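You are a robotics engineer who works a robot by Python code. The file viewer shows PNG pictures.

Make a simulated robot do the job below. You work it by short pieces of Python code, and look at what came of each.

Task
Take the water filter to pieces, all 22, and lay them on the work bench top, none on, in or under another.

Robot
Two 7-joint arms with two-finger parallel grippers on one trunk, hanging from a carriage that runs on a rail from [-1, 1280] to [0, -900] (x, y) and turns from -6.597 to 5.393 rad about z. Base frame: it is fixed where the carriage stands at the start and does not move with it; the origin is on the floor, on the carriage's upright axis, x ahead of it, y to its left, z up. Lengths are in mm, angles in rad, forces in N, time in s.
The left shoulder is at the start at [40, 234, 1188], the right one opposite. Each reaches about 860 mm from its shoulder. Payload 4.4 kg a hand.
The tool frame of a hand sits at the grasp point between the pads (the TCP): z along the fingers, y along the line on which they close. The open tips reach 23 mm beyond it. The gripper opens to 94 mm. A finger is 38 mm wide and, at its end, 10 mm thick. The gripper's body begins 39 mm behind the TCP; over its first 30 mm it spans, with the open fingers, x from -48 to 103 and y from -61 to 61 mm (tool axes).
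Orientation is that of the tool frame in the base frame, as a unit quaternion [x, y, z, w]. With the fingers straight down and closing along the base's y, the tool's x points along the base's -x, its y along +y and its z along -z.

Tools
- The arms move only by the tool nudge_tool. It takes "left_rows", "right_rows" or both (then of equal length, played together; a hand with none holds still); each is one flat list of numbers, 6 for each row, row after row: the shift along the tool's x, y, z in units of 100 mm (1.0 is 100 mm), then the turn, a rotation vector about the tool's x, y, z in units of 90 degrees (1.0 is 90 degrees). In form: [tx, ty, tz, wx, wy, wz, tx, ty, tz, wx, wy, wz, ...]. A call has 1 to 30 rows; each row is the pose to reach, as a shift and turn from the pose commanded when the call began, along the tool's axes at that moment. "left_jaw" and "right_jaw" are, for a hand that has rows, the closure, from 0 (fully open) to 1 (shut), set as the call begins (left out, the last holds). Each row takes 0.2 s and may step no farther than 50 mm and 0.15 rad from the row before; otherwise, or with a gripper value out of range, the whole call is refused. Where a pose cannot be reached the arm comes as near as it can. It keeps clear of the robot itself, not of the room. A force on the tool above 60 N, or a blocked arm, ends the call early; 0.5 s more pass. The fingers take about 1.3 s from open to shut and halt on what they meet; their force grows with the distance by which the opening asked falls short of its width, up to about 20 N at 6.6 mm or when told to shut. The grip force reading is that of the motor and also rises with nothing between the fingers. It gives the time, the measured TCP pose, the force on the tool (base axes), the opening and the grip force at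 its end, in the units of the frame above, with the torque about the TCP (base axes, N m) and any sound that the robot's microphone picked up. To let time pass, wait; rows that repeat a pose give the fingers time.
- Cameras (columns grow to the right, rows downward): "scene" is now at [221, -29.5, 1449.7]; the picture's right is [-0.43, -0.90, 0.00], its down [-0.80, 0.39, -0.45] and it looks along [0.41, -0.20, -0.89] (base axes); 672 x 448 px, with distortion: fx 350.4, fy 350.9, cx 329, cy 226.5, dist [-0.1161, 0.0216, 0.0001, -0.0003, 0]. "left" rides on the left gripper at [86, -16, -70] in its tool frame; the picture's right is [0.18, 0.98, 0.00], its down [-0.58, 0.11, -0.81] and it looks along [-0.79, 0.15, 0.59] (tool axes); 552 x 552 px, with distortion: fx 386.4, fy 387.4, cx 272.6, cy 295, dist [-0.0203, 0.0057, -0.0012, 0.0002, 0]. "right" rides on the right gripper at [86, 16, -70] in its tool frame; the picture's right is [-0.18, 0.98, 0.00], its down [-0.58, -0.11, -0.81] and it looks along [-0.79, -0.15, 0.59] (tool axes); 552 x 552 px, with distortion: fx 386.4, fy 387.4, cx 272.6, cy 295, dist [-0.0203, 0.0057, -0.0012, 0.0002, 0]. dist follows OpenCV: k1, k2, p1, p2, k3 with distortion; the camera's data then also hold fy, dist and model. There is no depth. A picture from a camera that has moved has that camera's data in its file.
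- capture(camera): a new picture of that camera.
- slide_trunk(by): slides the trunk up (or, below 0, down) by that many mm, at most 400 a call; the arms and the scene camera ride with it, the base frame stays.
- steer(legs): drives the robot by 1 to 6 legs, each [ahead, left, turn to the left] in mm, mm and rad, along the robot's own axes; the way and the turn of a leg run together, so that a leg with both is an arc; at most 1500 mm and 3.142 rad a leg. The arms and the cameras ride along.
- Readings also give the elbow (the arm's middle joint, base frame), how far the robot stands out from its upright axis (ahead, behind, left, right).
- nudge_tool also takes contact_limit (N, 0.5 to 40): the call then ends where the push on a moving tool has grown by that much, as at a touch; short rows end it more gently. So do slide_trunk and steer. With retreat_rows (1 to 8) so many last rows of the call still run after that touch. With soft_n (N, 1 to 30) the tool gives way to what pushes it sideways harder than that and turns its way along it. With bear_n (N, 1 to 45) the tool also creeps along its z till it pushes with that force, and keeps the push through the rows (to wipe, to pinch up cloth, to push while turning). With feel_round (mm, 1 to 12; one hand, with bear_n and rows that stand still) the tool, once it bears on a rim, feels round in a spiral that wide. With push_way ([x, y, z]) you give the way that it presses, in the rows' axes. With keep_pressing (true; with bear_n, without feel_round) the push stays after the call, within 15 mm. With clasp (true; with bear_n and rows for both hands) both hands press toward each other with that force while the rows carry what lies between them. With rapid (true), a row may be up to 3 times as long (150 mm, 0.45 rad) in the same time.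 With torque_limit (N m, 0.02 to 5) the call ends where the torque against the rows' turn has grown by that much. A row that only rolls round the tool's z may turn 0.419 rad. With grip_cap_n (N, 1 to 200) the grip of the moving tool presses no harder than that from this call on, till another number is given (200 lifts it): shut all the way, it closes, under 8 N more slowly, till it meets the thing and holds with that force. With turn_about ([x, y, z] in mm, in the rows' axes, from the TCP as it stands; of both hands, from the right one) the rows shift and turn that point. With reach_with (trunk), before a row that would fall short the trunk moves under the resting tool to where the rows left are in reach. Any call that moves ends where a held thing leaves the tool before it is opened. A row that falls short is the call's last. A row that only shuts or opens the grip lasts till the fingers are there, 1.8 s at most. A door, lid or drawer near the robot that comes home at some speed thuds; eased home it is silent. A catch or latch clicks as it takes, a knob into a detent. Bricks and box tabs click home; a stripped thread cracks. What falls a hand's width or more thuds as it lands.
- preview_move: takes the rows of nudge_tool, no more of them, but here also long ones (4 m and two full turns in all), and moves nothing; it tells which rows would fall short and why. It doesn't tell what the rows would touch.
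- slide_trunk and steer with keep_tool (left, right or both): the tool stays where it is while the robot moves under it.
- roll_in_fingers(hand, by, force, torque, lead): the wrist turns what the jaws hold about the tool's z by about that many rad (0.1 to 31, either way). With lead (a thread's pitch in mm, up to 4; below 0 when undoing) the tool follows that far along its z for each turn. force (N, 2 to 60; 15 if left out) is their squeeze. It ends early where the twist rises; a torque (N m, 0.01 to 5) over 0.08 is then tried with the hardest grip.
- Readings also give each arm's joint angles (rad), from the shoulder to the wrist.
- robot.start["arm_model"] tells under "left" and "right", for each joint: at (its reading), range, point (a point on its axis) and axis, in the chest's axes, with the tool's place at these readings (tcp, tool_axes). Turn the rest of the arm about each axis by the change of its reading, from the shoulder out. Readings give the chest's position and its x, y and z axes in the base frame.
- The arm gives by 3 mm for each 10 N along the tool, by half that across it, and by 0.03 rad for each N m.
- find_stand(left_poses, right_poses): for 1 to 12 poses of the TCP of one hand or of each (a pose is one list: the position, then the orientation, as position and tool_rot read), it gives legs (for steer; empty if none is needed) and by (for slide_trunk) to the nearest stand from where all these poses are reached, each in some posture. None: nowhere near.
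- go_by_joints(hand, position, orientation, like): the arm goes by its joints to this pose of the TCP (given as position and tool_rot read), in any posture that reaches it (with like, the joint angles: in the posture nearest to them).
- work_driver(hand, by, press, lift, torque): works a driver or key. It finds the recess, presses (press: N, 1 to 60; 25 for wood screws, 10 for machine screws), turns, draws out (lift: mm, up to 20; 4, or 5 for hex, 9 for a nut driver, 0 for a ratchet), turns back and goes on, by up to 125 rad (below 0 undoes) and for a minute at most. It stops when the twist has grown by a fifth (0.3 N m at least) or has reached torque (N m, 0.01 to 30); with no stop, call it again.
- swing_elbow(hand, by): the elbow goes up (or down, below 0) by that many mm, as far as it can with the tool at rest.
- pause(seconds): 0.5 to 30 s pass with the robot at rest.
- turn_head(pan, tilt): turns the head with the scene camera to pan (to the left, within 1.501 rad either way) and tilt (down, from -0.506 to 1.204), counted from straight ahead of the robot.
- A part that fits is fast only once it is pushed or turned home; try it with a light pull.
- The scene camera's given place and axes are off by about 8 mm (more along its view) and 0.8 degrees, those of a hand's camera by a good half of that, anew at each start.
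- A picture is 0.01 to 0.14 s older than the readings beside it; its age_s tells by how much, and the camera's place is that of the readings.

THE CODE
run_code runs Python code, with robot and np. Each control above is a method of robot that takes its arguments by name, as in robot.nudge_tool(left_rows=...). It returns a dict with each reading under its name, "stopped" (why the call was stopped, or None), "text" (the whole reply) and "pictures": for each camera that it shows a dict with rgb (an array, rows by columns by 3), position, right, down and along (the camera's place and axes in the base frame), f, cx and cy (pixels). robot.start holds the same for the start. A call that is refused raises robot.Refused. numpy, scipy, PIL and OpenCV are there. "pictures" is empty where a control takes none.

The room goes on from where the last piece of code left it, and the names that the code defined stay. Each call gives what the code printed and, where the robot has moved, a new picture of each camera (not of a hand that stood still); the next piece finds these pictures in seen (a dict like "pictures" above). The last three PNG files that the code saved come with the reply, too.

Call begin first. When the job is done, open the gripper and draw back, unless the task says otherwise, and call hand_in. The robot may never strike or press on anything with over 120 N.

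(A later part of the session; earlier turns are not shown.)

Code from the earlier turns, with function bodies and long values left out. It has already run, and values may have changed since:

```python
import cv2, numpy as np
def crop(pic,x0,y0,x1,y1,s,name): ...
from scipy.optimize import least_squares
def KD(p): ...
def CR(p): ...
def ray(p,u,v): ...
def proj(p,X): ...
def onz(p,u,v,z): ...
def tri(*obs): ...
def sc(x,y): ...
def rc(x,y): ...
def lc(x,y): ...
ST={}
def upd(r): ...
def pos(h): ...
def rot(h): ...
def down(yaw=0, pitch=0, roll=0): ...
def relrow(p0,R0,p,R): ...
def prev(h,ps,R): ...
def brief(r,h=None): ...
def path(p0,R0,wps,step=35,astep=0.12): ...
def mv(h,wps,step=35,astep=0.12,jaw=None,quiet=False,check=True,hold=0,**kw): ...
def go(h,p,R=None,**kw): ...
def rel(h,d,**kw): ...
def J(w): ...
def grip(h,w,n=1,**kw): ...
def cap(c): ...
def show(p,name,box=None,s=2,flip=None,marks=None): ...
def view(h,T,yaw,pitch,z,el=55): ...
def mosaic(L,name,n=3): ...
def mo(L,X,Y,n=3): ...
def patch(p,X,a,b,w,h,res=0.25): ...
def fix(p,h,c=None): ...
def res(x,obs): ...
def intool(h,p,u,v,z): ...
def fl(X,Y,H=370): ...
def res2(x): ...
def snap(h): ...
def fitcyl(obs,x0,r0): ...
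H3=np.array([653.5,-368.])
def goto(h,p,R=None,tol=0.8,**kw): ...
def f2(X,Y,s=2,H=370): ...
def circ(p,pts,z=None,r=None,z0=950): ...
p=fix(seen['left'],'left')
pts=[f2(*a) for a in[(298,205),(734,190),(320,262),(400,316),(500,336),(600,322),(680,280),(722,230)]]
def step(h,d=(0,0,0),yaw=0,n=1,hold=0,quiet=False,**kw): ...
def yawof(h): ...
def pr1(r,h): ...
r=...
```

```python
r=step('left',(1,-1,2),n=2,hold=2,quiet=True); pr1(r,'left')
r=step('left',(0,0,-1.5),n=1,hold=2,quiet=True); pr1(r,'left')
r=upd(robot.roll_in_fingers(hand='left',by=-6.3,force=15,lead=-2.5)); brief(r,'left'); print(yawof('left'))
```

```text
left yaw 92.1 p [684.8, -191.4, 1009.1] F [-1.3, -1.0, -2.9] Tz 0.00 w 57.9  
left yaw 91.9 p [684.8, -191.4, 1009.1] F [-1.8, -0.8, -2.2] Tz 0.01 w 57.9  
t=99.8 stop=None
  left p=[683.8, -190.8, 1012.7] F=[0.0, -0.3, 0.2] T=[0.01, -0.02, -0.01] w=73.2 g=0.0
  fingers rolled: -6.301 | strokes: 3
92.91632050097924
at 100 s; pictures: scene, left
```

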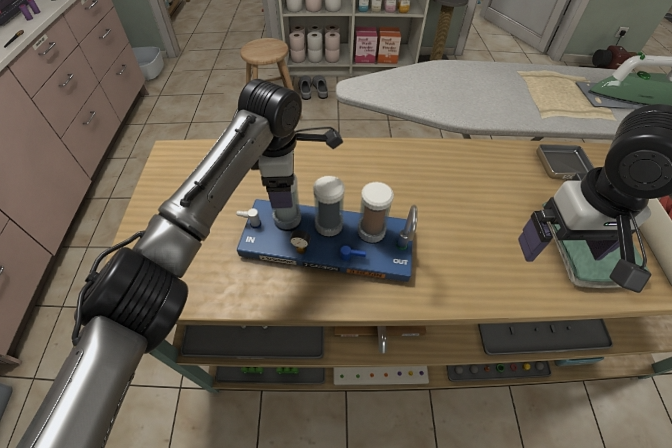

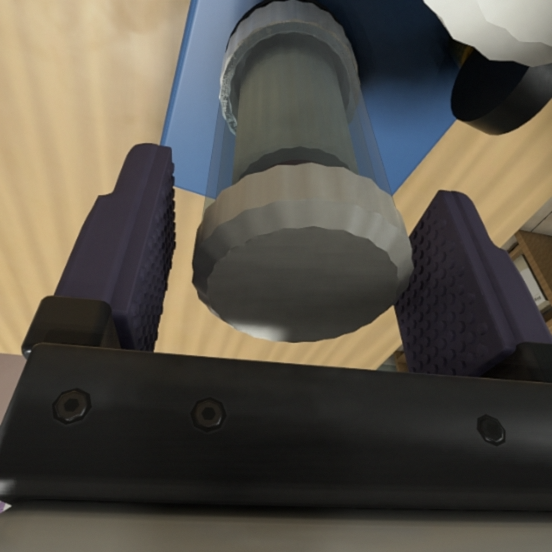

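```python
r=mv('right',[([470,-420,1100],down(20,15)),([500,-300,980],down(35,25))])
show(snap('right'),'a.png',(0,0,552,370),2.5,flip=True)
r=upd(robot.roll_in_fingers(hand='left',by=-6.3,force=15,lead=-2.5)); brief(r,'left'); print(yawof('left'))
show(snap('right'),'b.png',(0,0,552,370),2.5,flip=True)
```

```text
t=103.1 stop=None
  right p=[500.4, -298.3, 981.0] F=[-0.5, -0.4, 0.2] T=[0.01, -0.03, -0.02] w=94.0 g=0.1
  right joints allow a turn about the tool's z of: [3.142, -4.538]
t=132.5 stop=None
  left p=[684.9, -190.5, 1013.9] F=[-0.5, 0.3, -0.1] T=[0.01, 0.01, 0.01] w=73.2 g=0.1
  fingers rolled: -6.301 | strokes: 3
93.97187959296072
at 133 s; pictures: scene, right, a.png, b.png
```

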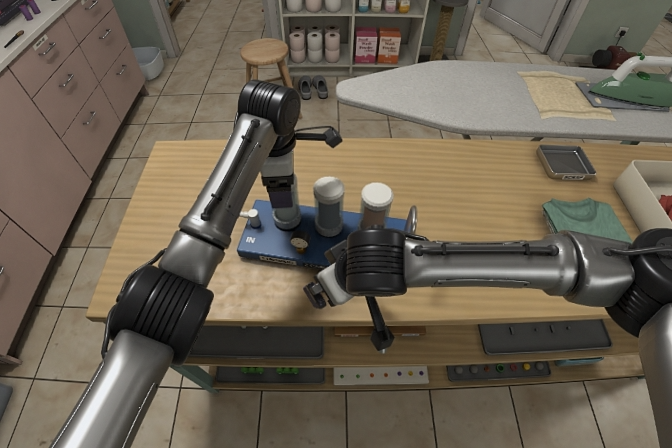

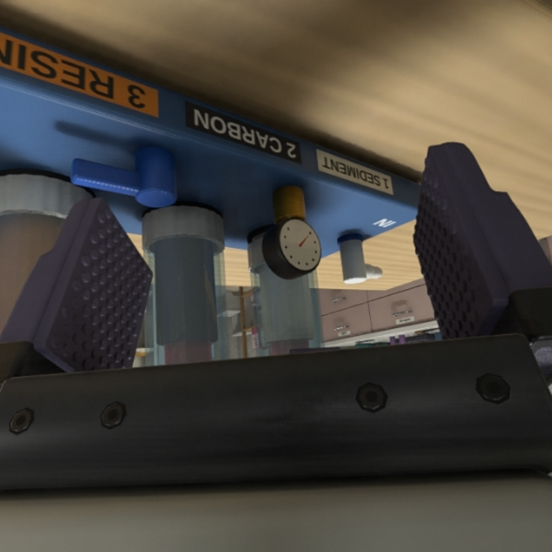

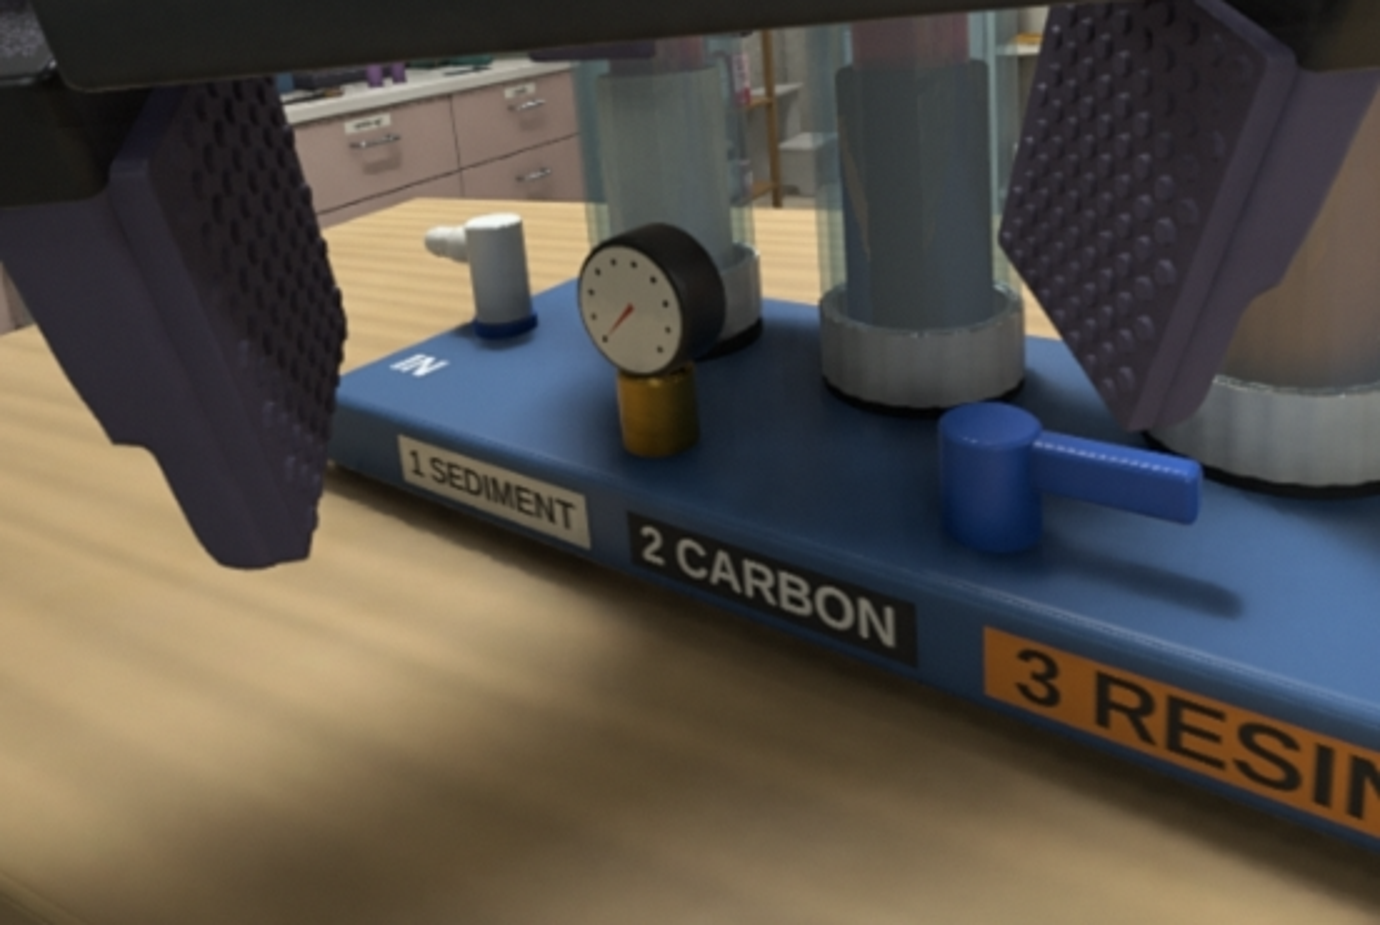

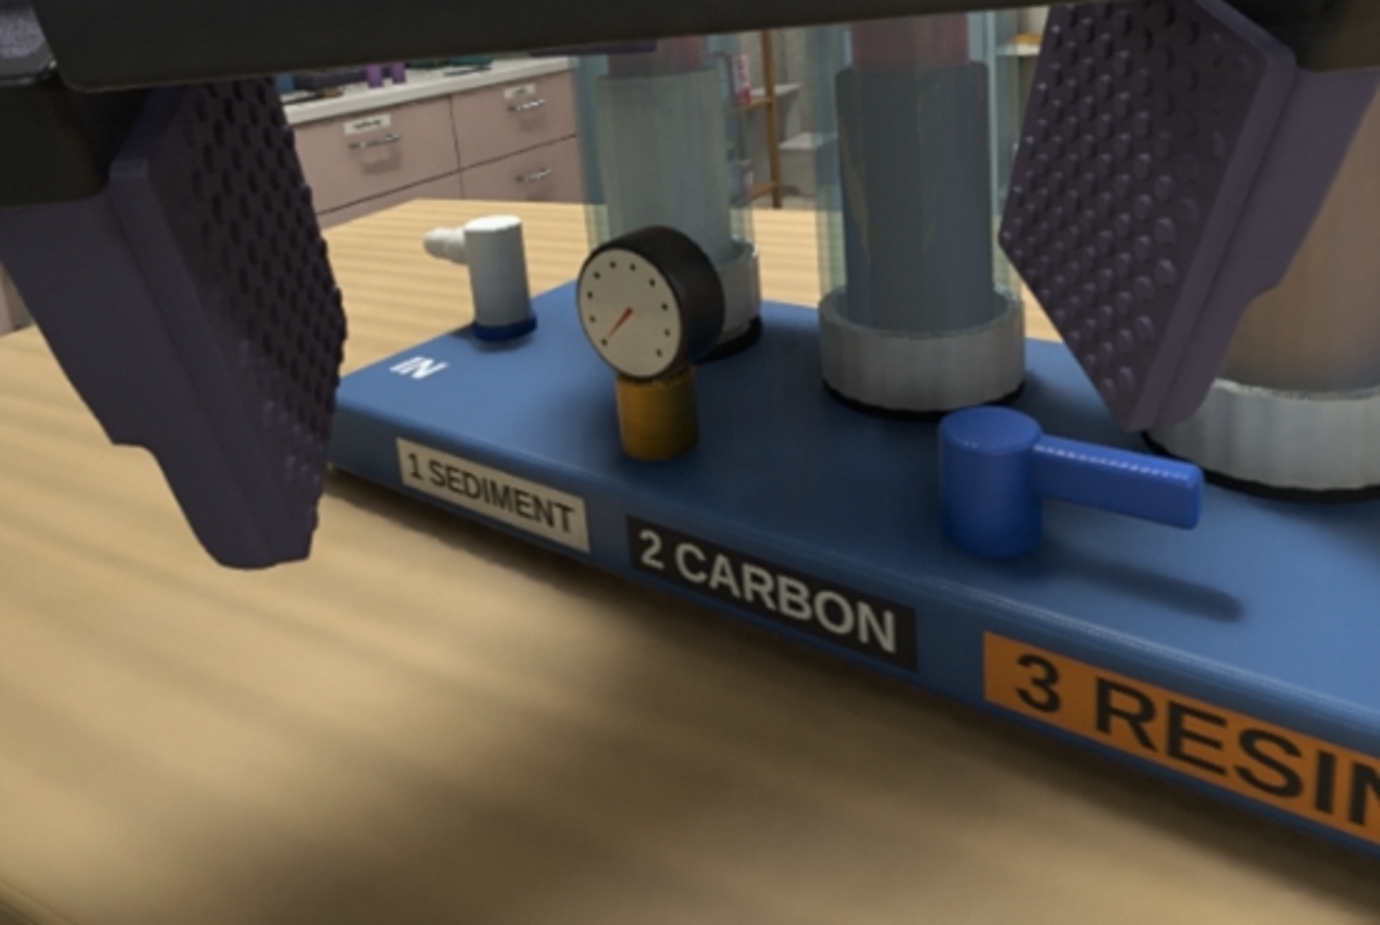

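```python
print(ST['left_elbow'],ST['left_joint angles'])
r=upd(robot.roll_in_fingers(hand='left',by=-12.5,force=15,lead=-2)); brief(r,'left'); print(yawof('left'),ST['left_elbow'],ST['left_joint angles'])
show(snap('right'),'b.png',(150,150,450,370),4,flip=True)
```

```text
[390.7, -76.2, 1095.0] [1.155, -0.037, -0.508, 0.846, 0.478, -1.92, 2.059]
t=160.8 stop=it has come off its thread and is still held
  left p=[684.1, -192.3, 1022.0] F=[-0.4, 0.1, -1.2] T=[-0.03, 0.01, -0.02] w=58.0 g=13.7
  fingers rolled: -6.981 | strokes: 3 | stopped: it has come off its thread and is still held
133.948697641472 [379.2, -116.3, 1084.1] [1.117, -0.18, -0.147, 0.852, 0.059, -1.979, 2.58]
at 161 s; pictures: scene, left, b.png
```

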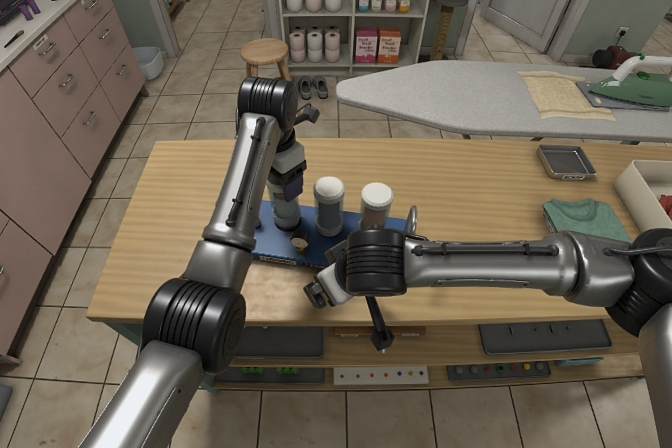

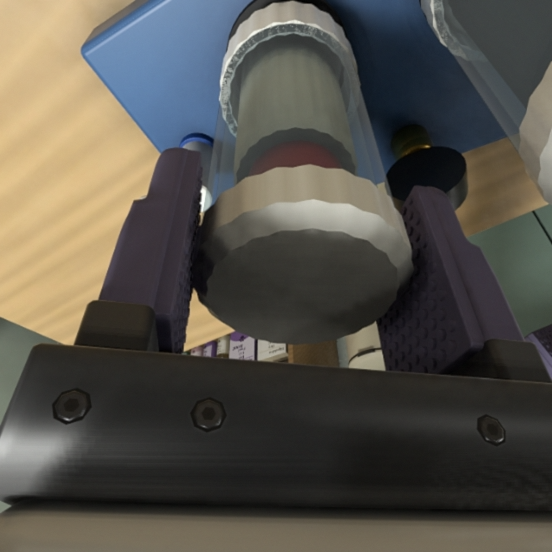

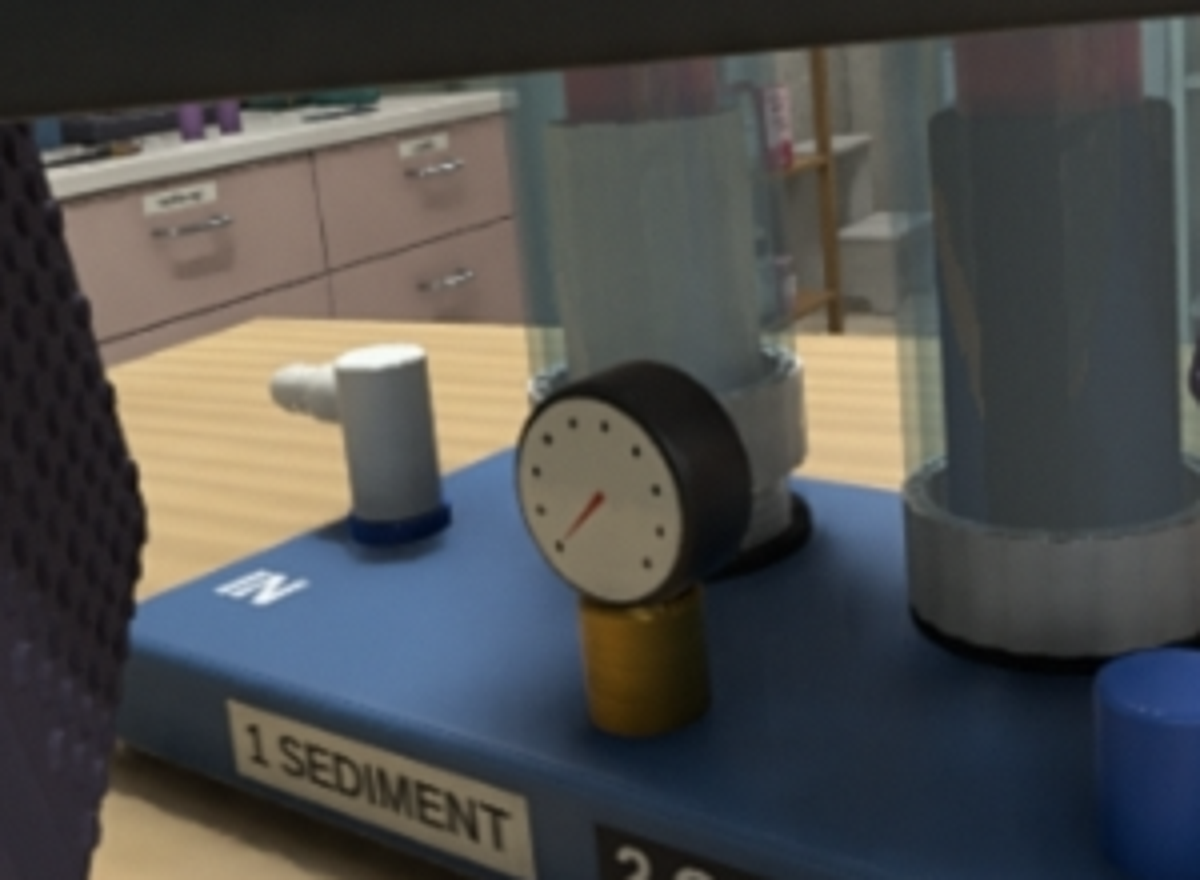

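```python
grip('left',0)
r=upd(robot.slide_trunk(by=30,contact_limit=4)); brief(r)
r=upd(robot.slide_trunk(by=95,contact_limit=4)); brief(r)
show(snap('right'),'b.png',(0,0,552,370),2.5,flip=True)
```

```text
t=161.6 stop=None
  left p=[683.9, -192.3, 1022.1] F=[0.6, 0.1, 0.2] T=[0.01, 0.05, -0.02] w=57.8 g=19.2
  left joints allow a turn about the tool's z of: [5.934, -0.524]
t=164.1 stop=None
  left p=[684.6, -191.1, 1050.9] F=[0.7, -0.2, -0.9] T=[-0.03, 0.01, 0.02] w=57.8 g=19.8
  right p=[499.5, -298.3, 1008.6] F=[0.3, 1.3, 0.2] T=[-0.04, -0.01, 0.02] w=94.0 g=0.0
t=170.6 stop=None
  left p=[684.6, -190.6, 1146.3] F=[1.1, 0.4, -1.5] T=[-0.02, -0.01, 0.0] w=57.8 g=19.6
  right p=[500.3, -299.2, 1105.2] F=[0.6, -0.1, 0.3] T=[0.01, 0.0, -0.01] w=94.0 g=0.0
at 171 s; pictures: scene, right, left, b.png
```

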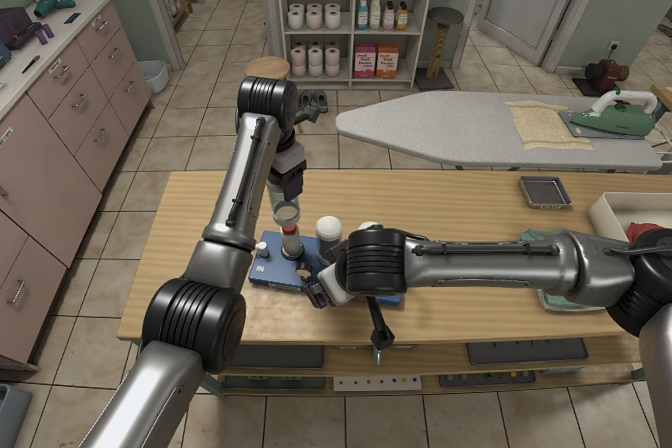

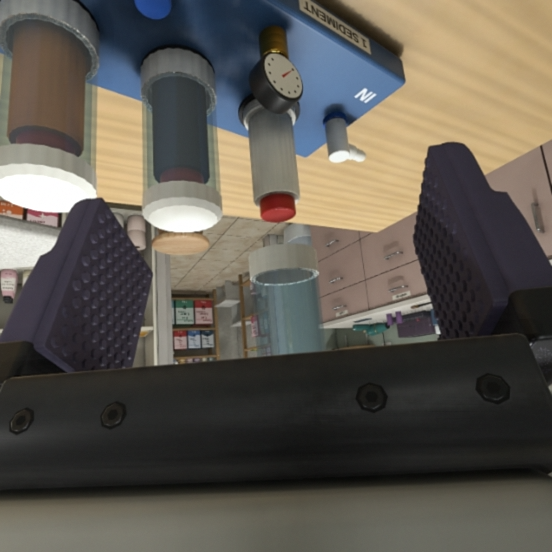

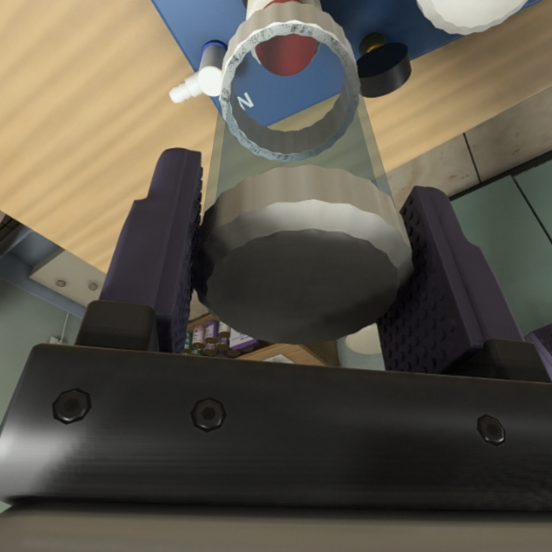

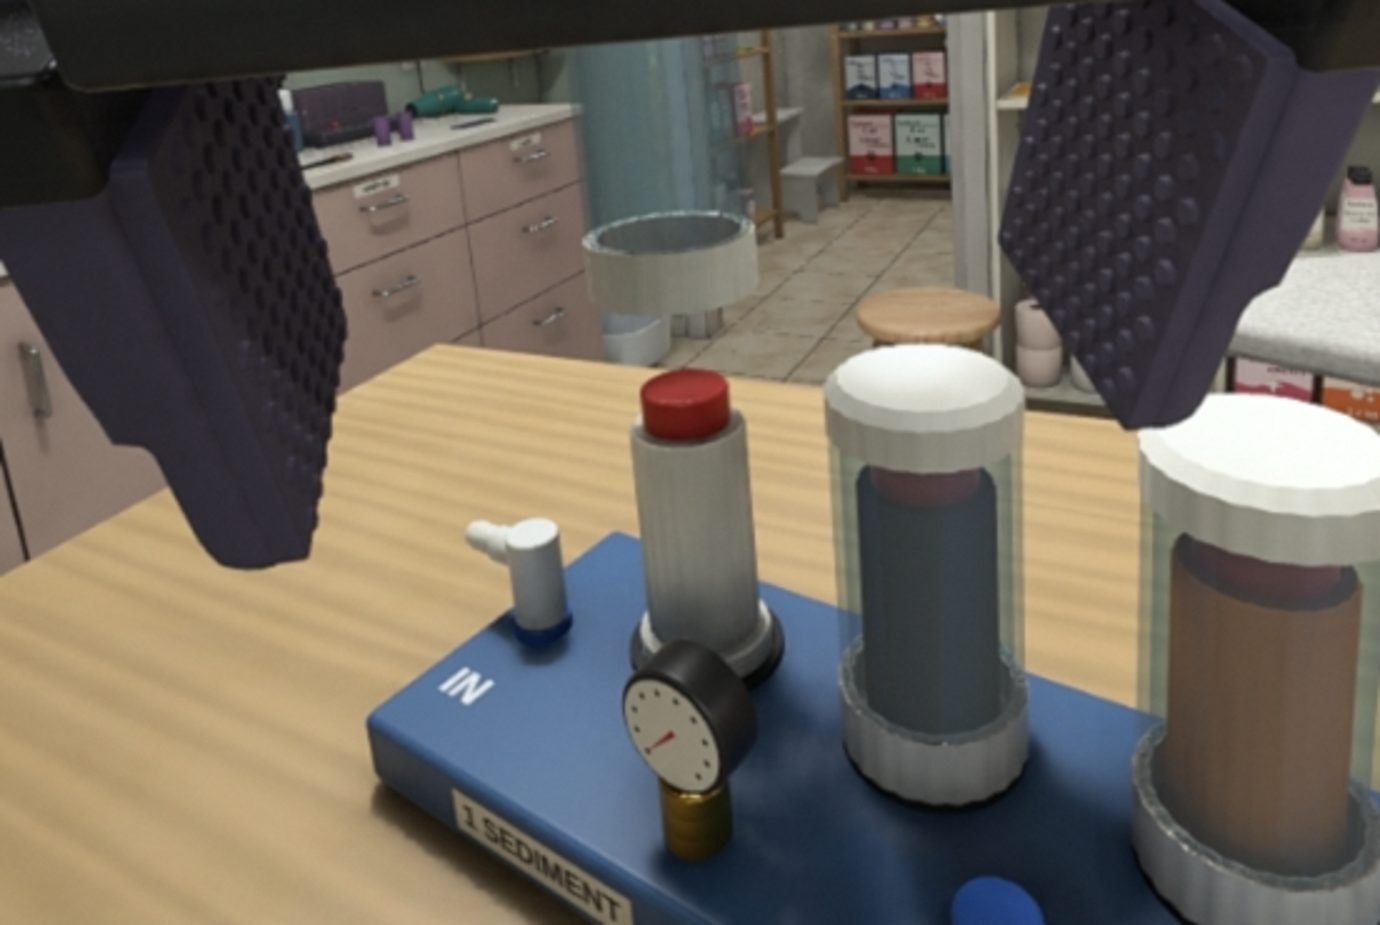

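```python
r=mv('right',[([480,-560,1240],down(0,0))],quiet=True)
r=mv('left',[([660,-80,1150],None)],quiet=True,step=25)
r=upd(robot.swing_elbow(hand='left',by=100)); print(ST['left_elbow'],ST['left_joint angles'])
r=mv('left',[([650,100,1150],down(10))],quiet=True,step=25)
r=upd(robot.slide_trunk(by=-130)); brief(r)
print(ST['left_elbow'],ST['left_joint angles'],ST['chest position'])
print(prev('left',[[690,150,1020],[690,150,985],[700,150,985],[710,150,985],[720,150,985]],down(10)))
```

```text
[383.3, 94.4, 1294.7] [1.414, 0.461, -1.351, 1.143, 1.384, -1.649, 2.991]
t=182.3 stop=None
  left p=[649.4, 100.4, 1021.1] F=[-0.1, 0.3, -0.8] T=[-0.01, -0.01, -0.03] w=57.8 g=19.8
  right p=[481.0, -558.1, 1107.8] F=[0.5, 0.5, 0.0] T=[0.03, -0.01, 0.0] w=94.0 g=0.2
[334.4, 180.9, 1181.3] [1.45, 0.731, -1.421, 1.084, 1.463, -1.592, 0.515] [0.6, -283.7, 1212.6]
left hand would fall short: row 4, 5 (row 4: the arm is stretched; short by 3.0 mm and 0.0 rad; no clear posture reaches the last pose from here; it does with the tool turned by [0.087, -0.524, 0.0] rad about the base axes; with reach_with the robot looks for a place from which the rows are in reach)
at 182 s; pictures: scene, right, left
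```

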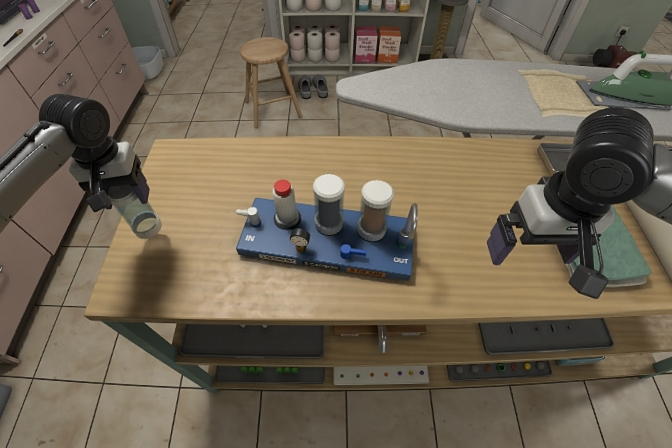

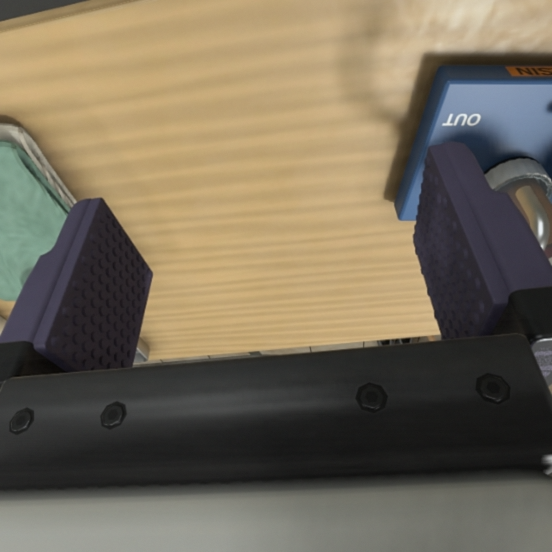

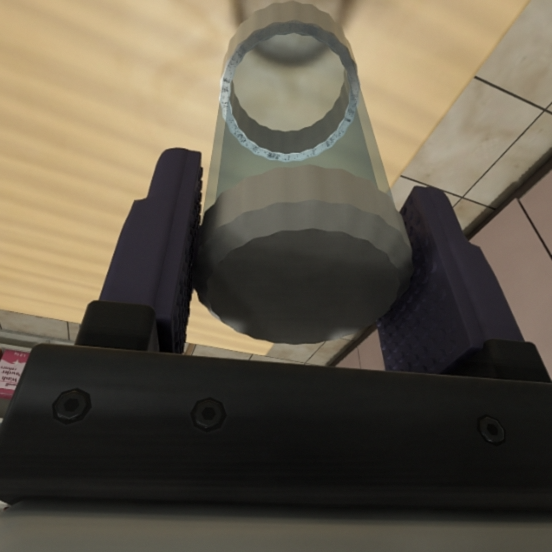

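```python
p=fix(seen['left'],'left'); print(onz(p,400,175,860),onz(p,524,2,860))
r=goto('left',[692,135,1000],down(10))
r=go('left',[692,135,965],None,contact_limit=3,step=3)
```

```text
[702.1 210.2 860. ] [593.9 207.5 860. ]
t=184.2 stop=None
  left p=[693.2, 134.4, 1001.9] F=[1.0, -0.8, -0.8] T=[-0.01, 0.03, 0.0] w=57.8 g=20.3
  left joints allow a turn about the tool's z of: [3.142, -2.793]
t=187.0 stop=stopped in row 11 (left hand): the force on the tool changed by as much as was asked; the commanded pose now lies on the row's line, as far along as the tool got
  left p=[692.0, 135.7, 975.4] F=[-0.8, 0.1, 1.5] T=[0.0, 0.01, -0.02] w=57.8 g=19.5
  left joints allow a turn about the tool's z of: [3.142, -2.793] | stopped in row 11 (left hand): the force on the tool changed by as much as was asked; the commanded pose now lies on the row's line, as far along as the tool got
at 187 s; pictures: scene, left
```

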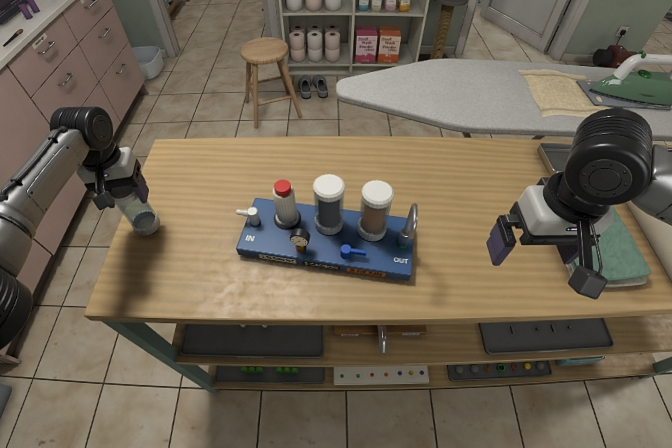

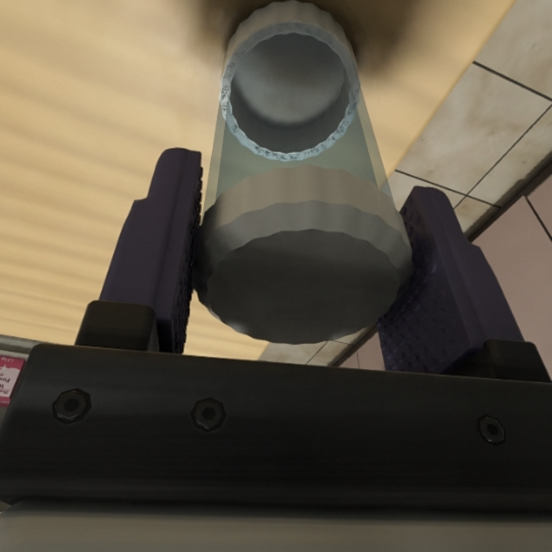

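```python
def brief(r,h=None):
    hs=[h] if h else ['left','right']
    s='t=%.1f stop=%s'%(r.get('time_s',-1),(r.get('stopped') or '')[:110])
    for a in hs:
        if a+'_position' in r:
            s+=' | %s p=%s yaw=%.0f F=%s T=%s w=%s g=%s'%(a,r[a+'_position'],yawof(a),r[a+'_force'],r[a+'_torque'],r[a+'_width'],r[a+'_finger_force'])
    known=('time_s','left_','right_','trunk travel','robot x','stands out','chest','head pan','left joints','right joints','stopped')
    extra=[l for l in r['text'].split('\n') if l and not l.startswith(known)]
    if extra: s+='\n  '+' | '.join(extra)
    print(s)
ZB=860
grip('left',85,n=2)
r=mv('left',[([688,133,1040],None),([560,0,1100],down(0))])
r=mv('right',[([560,-420,1100],down(-40)),([*H3,1085],down(-55))],jaw=J(74),quiet=True)
r=goto('right',[*H3,1060],down(-55))
p=snap('right'); show(p,'a.png',(0,0,552,370),2,flip=True,marks=[[H3[0]+29*np.cos(a),H3[1]+29*np.sin(a),1011.5] for a in np.arange(0,6.28,.3)])
```

```text
t=187.9 stop= | left p=[692.0, 135.6, 975.3] yaw=10 F=[0.7, -0.3, 0.0] T=[-0.01, 0.0, 0.02] w=84.9 g=0.0
t=190.0 stop= | left p=[558.2, 2.4, 1101.1] yaw=0 F=[-0.5, -0.3, -0.4] T=[-0.02, 0.01, -0.01] w=84.9 g=0.1
t=195.2 stop= | right p=[653.6, -370.0, 1060.1] yaw=-55 F=[0.9, -0.6, 0.3] T=[0.02, 0.01, 0.02] w=74.1 g=0.0
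at 195 s; pictures: scene, right, left, a.png
```

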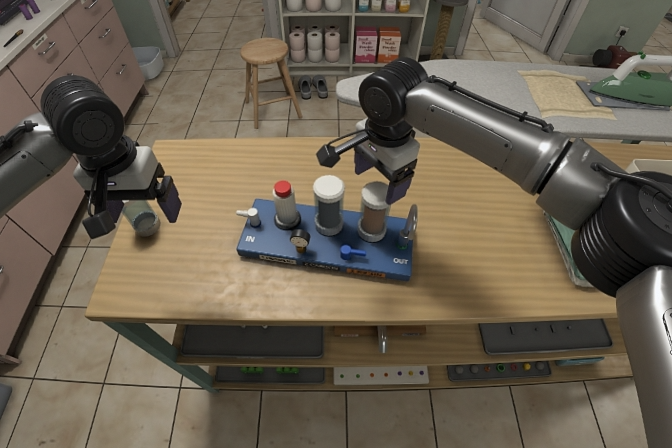

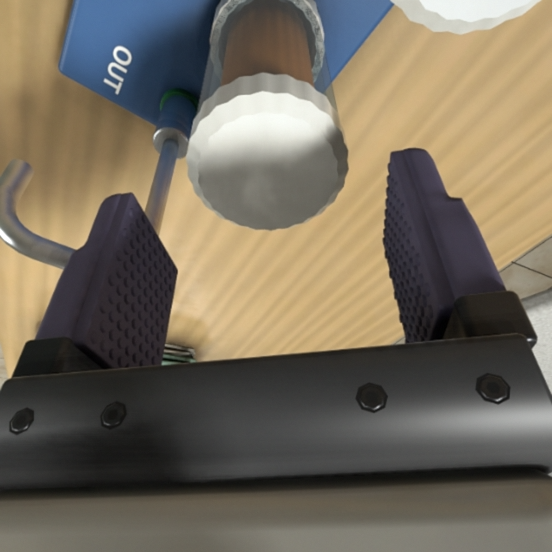

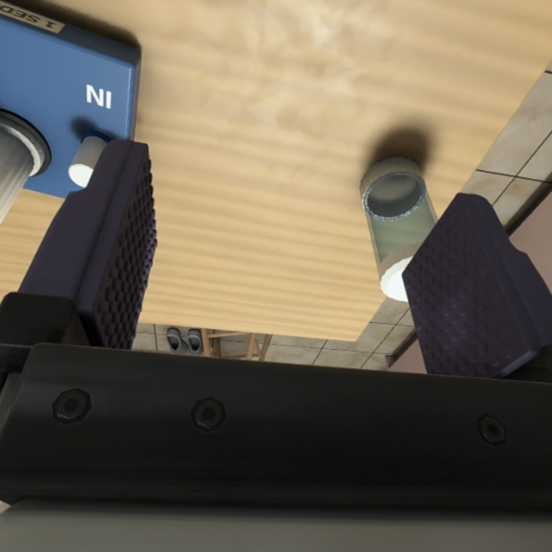

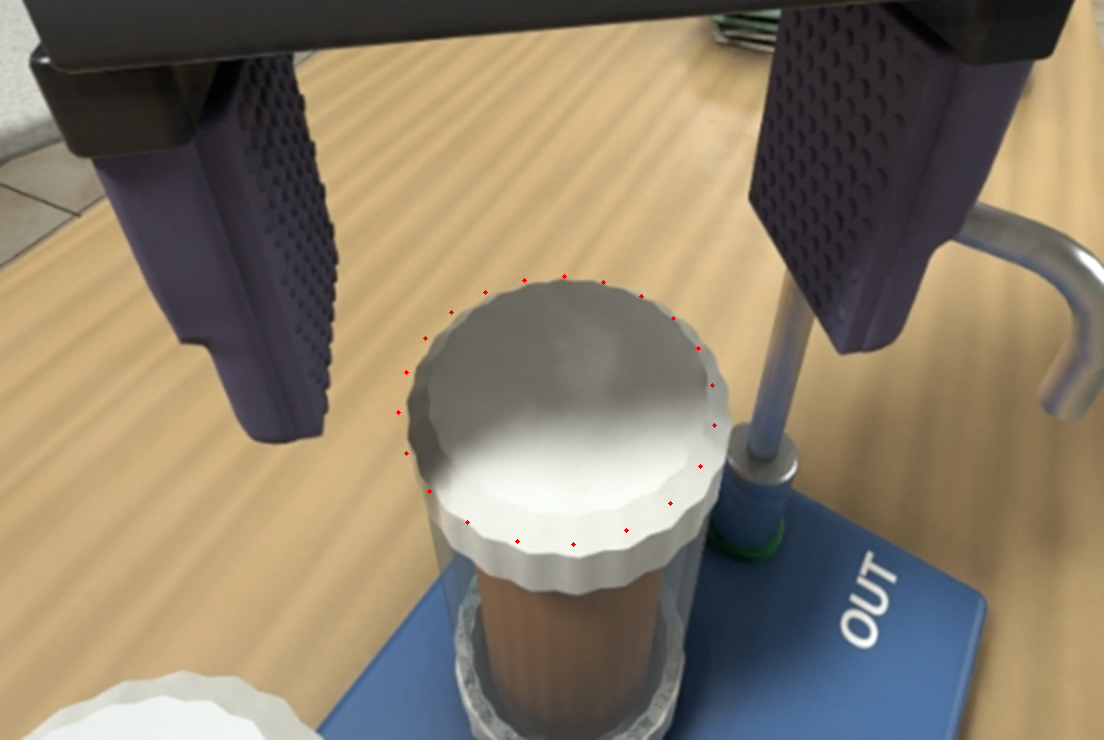

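```python
def intoolx(h,p,u,v,x):
    o,d=ray(p,u,v); Ri=rot(h).inv(); o=Ri.apply(o-pos(h)); d=Ri.apply(d); return o+d*(x-o[0])/d[0]
for a in [(324,434),(250,438),(208,345),(183,341),(95,158),(75,150),(35,62)]: print(a,intoolx('right',p,*f2(*a),19))
pts=[f2(*a) for a in[(408,410),(728,420),(425,478),(500,541),(577,556),(660,527),(710,470),(440,335),(700,340)]]
print(circ(p,pts,r=29,z0=1010)); print(circ(p,pts,z=1011))
```

```text
(324, 434) [19.  38.1 27.3]
(250, 438) [19.  48.1 25.7]
(208, 345) [19.  48.5  5.6]
(183, 341) [19.  51.2  4.3]
(95, 158) [ 19.   51.8 -24.4]
(75, 150) [ 19.   53.4 -25.6]
(35, 62) [ 19.   53.3 -36. ]
(array([ 651.4, -367.5, 1011.8]), array([-0.1,  0.2, -0.1,  0. ,  0.5, -0.1, -0.6, -0. ,  0.1]))
(array([ 651.7, -368. ,   29.2]), array([-0.1,  0.2, -0.1,  0. ,  0.5, -0.1, -0.6, -0. ,  0.2]))
at 195 s; pictures: none, as the robot has not moved
```

```python
H3=np.array([652,-368.])
r=goto('right',[*H3,1010],down(-55),contact_limit=5)
grip('right',0,n=2)
def null(h,axes=(1,1,0),th=1.5,it=3):
    for i in range(it):
        r=upd(robot.pause(seconds=0.6)); F=np.array(r[h+'_force'])*np.array(axes)
        if np.linalg.norm(F)<th: break
        step(h,F*np.array([.22,.22,.3]),quiet=True)
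    return r
brief(null('right'),'right')
for i in range(4):
    r=step('right',(0,0,0.1),yaw=10,n=3,hold=2,torque_limit=0.6,quiet=True); pr1(r,'right')
    if r['stopped']: break
```

```text
t=198.9 stop= | right p=[650.2, -370.1, 1010.1] yaw=-55 F=[-0.7, -0.7, -0.6] T=[0.01, 0.01, -0.01] w=74.1 g=0.1
t=200.2 stop= | right p=[652.1, -368.7, 1010.3] yaw=-55 F=[3.6, 2.5, -1.1] T=[-0.07, 0.07, -0.07] w=58.2 g=19.6
t=201.8 stop= | right p=[652.1, -368.7, 1010.3] yaw=-55 F=[-1.1, 0.1, -0.7] T=[0.23, -0.36, 0.0] w=58.2 g=20.0
right yaw -45.4 p [651.9, -368.8, 1010.4] F [-3.5, -0.6, -0.3] Tz -0.23 w 58.2  
right yaw -35.2 p [651.8, -369.0, 1010.4] F [-3.5, -1.5, 1.0] Tz -0.11 w 58.2  
right yaw -25.0 p [651.7, -369.2, 1010.5] F [-3.2, -0.4, 1.6] Tz -0.07 w 58.2  
right yaw -15.1 p [652.5, -367.6, 1010.1] F [-3.1, -0.8, 0.7] Tz -0.03 w 58.2
at 207 s; pictures: scene, right
```

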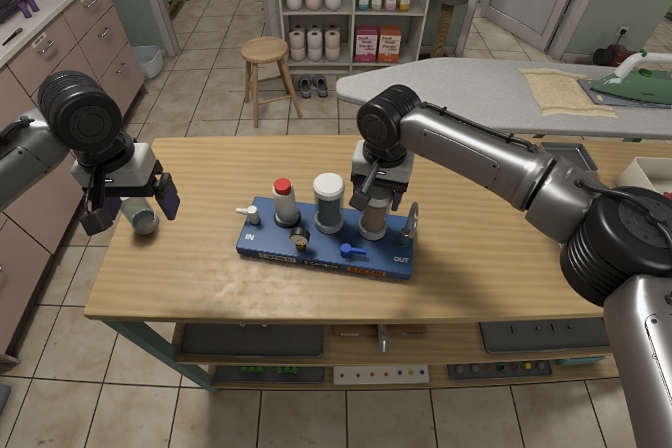

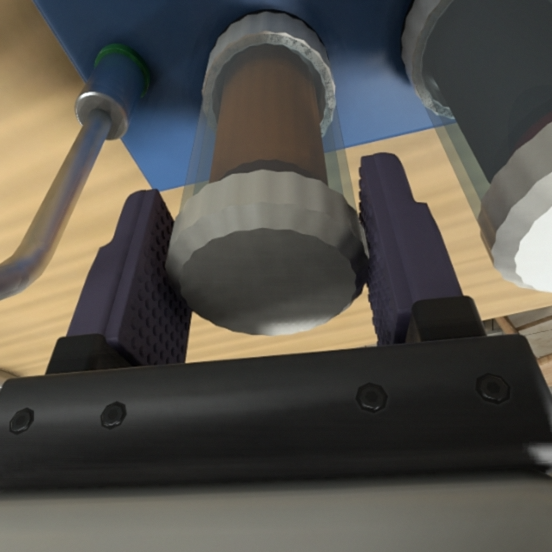

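```python
step('right',(-0.7,0,0),quiet=True)
r=upd(robot.roll_in_fingers(hand='right',by=-26,force=15,lead=-2)); brief(r,'right'); print(ST['right_elbow'],ST['right_joint angles'])
```

```text
t=280.1 stop= | right p=[652.4, -367.9, 1017.7] yaw=-164 F=[0.6, -0.4, -0.1] T=[-0.02, -0.02, 0.02] w=73.2 g=0.1
  fingers rolled: -19.373 | strokes: 7
[401.3, -572.2, 1127.6] [1.316, 0.229, -1.14, 1.094, 1.171, -1.778, -2.642]
at 280 s; pictures: scene, right
```

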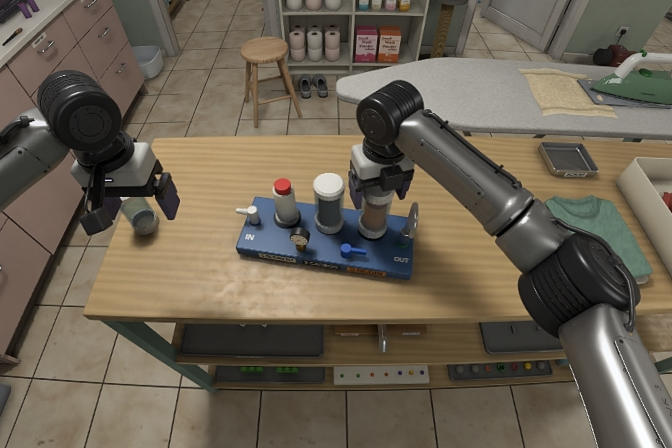

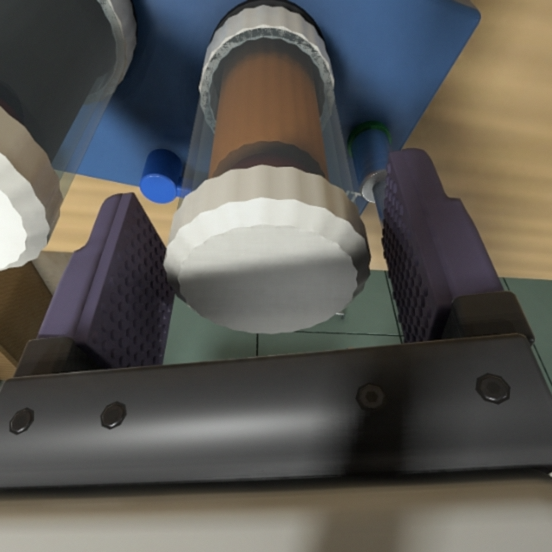

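```python
r=upd(robot.roll_in_fingers(hand='right',by=-12,force=15,lead=-2)); brief(r,'right'); print(ST['right_elbow'],ST['right_joint angles'])
```

```text
t=296.1 stop=it has come off its thread and is still held | right p=[652.6, -368.7, 1023.1] yaw=-164 F=[0.5, -0.6, -1.4] T=[-0.03, 0.03, 0.01] w=58.2 g=13.5
  fingers rolled: -3.142 | strokes: 2
[406.7, -571.6, 1130.9] [1.325, 0.232, -1.155, 1.098, 1.187, -1.772, -2.639]
at 296 s; pictures: scene, right
```

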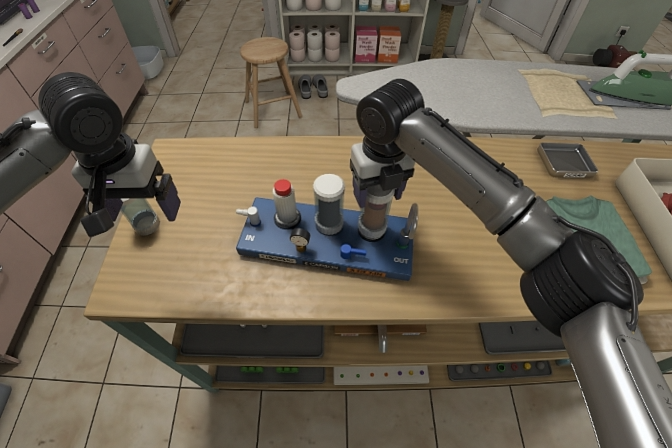

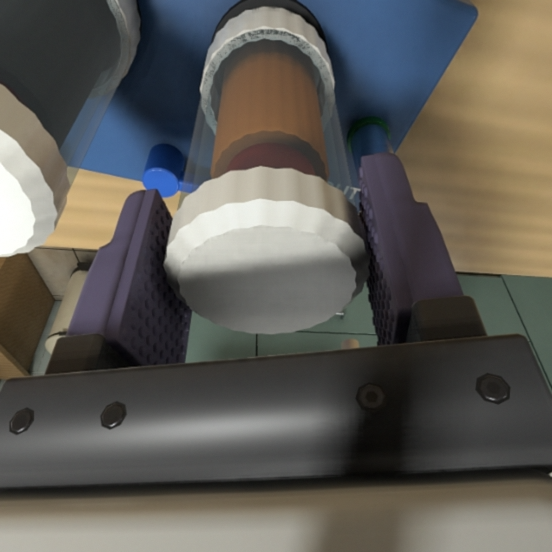

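```python
grip('right',0)
r=upd(robot.slide_trunk(by=150,contact_limit=4)); brief(r,'right')
assert not r['stopped']
show(snap('scene'),'a.png',(200,150,672,350),2.5)
r=mv('right',[([660,-560,1175],down(-90)),([670,-700,1175],down(-10))],step=25)
r=upd(robot.slide_trunk(by=-150)); brief(r,'right')
p=snap('right'); show(p,'b.png',(0,0,552,370),2,flip=True)
print(ST['right_elbow'],ST['right_joint angles'],ST['chest position'])
```

```text
t=296.6 stop= | right p=[652.5, -368.6, 1022.7] yaw=-164 F=[0.2, 0.6, -0.8] T=[0.0, -0.01, 0.0] w=58.0 g=19.7
t=306.6 stop= | right p=[653.4, -368.7, 1173.0] yaw=-164 F=[0.2, 0.0, -0.9] T=[-0.01, 0.02, 0.03] w=58.0 g=19.5
PREVIEW: right hand would fall short: row 4, 5, 6, 7, 8, 9, 10, 11, 12, 13, 14, 15, 16, 17, 18, 19, 20, 21, 22, 23 (row 4: joint 7 at its end (1 is at the shoulder); short by 14.0 mm and 0.105 rad; another posture of the arm reaches the last pose; with reach_with the robot looks for a place from which the rows are in reach)
Traceback (most recent call last):
  File "code29", line 6, in <module>
    r=mv('right',[([660,-560,1175],down(-90)),([670,-700,1175],down(-10))],step=25)
  File "code6", line 27, in mv
    print('PREVIEW:',t); raise RuntimeError('reach')
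                         ^^^^^^^^^^^^^^^^^^^^^^^^^^^
RuntimeError: reach
at 307 s; pictures: scene, right, left, a.png
```

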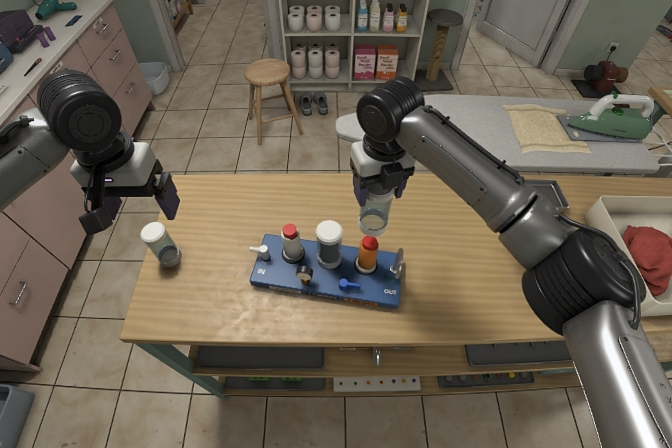

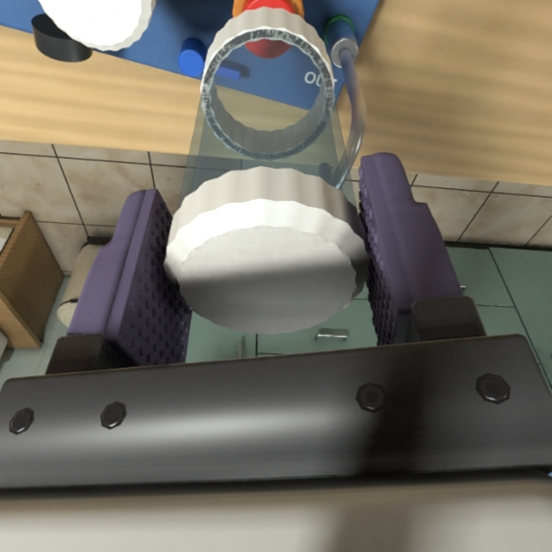

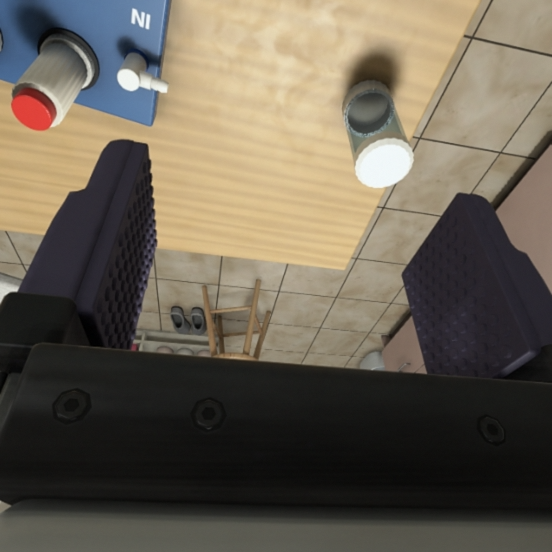

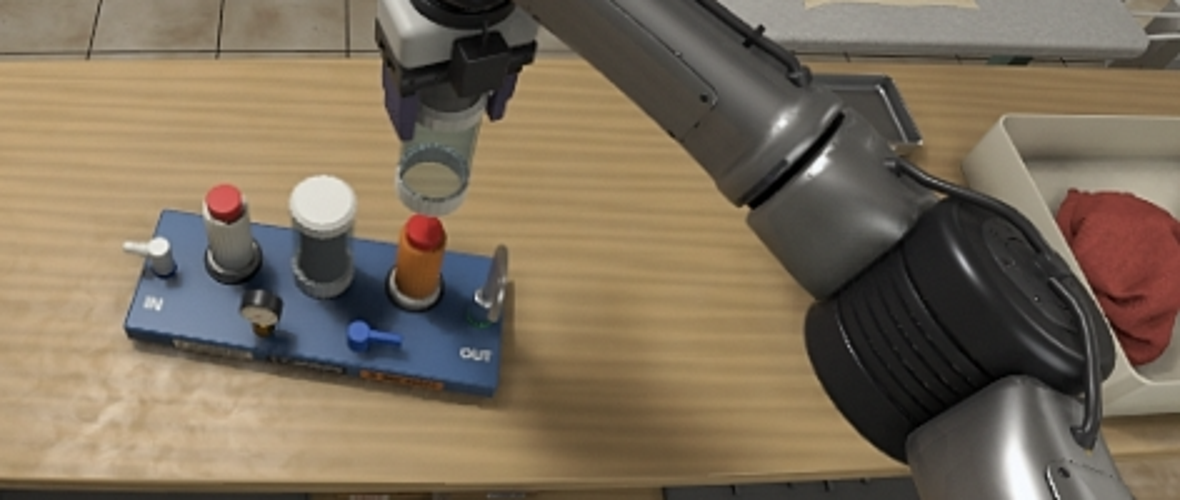

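```python
r=mv('right',[([660,-560,1175],down(100)),([670,-700,1175],down(0))],step=25)
r=upd(robot.slide_trunk(by=-150)); brief(r,'right')
p=snap('right'); show(p,'b.png',(0,0,552,370),2,flip=True)
print(ST['right_elbow'],ST['right_joint angles'],ST['chest position'])
```

```text
PREVIEW: right hand would fall short: row 27 (row 27: joint 7 at its end (1 is at the shoulder); short by 4.0 mm and 3.229 rad; another posture of the arm reaches the last pose; with reach_with the robot looks for a place from which the rows are in reach)
Traceback (most recent call last):
  File "code30", line 2, in <module>
    r=mv('right',[([660,-560,1175],down(100)),([670,-700,1175],down(0))],step=25)
  File "code6", line 27, in mv
    print('PREVIEW:',t); raise RuntimeError('reach')
                         ^^^^^^^^^^^^^^^^^^^^^^^^^^^
RuntimeError: reach
at 307 s; pictures: scene
```

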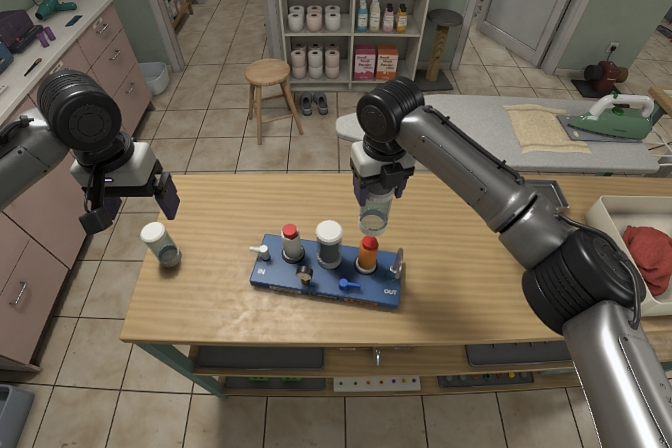

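```python
r=mv('right',[([660,-560,1175],down(100))],step=25)
r=mv('right',[([670,-700,1175],down(0))],step=25)
r=upd(robot.slide_trunk(by=-150)); brief(r,'right')
p=snap('right'); show(p,'b.png',(0,0,552,370),2,flip=True)
print(ST['right_elbow'],ST['right_joint angles'],ST['chest position'])
```

```text
t=309.7 stop= | right p=[659.8, -559.9, 1175.3] yaw=100 F=[-0.2, -0.4, -1.2] T=[0.03, 0.02, -0.03] w=58.0 g=19.1
t=313.2 stop= | right p=[668.1, -700.8, 1175.4] yaw=0 F=[-0.2, -0.3, -1.5] T=[-0.06, 0.01, 0.0] w=58.0 g=19.5
t=315.7 stop= | right p=[669.6, -698.6, 1026.5] yaw=0 F=[-0.7, 0.2, -1.5] T=[-0.04, 0.01, 0.0] w=58.0 g=19.2
[352.9, -713.9, 1114.0] [1.208, 0.604, -0.728, 0.941, 0.932, -1.852, 0.115] [0.2, -283.7, 1207.0]
at 316 s; pictures: scene, right, left, b.png
```

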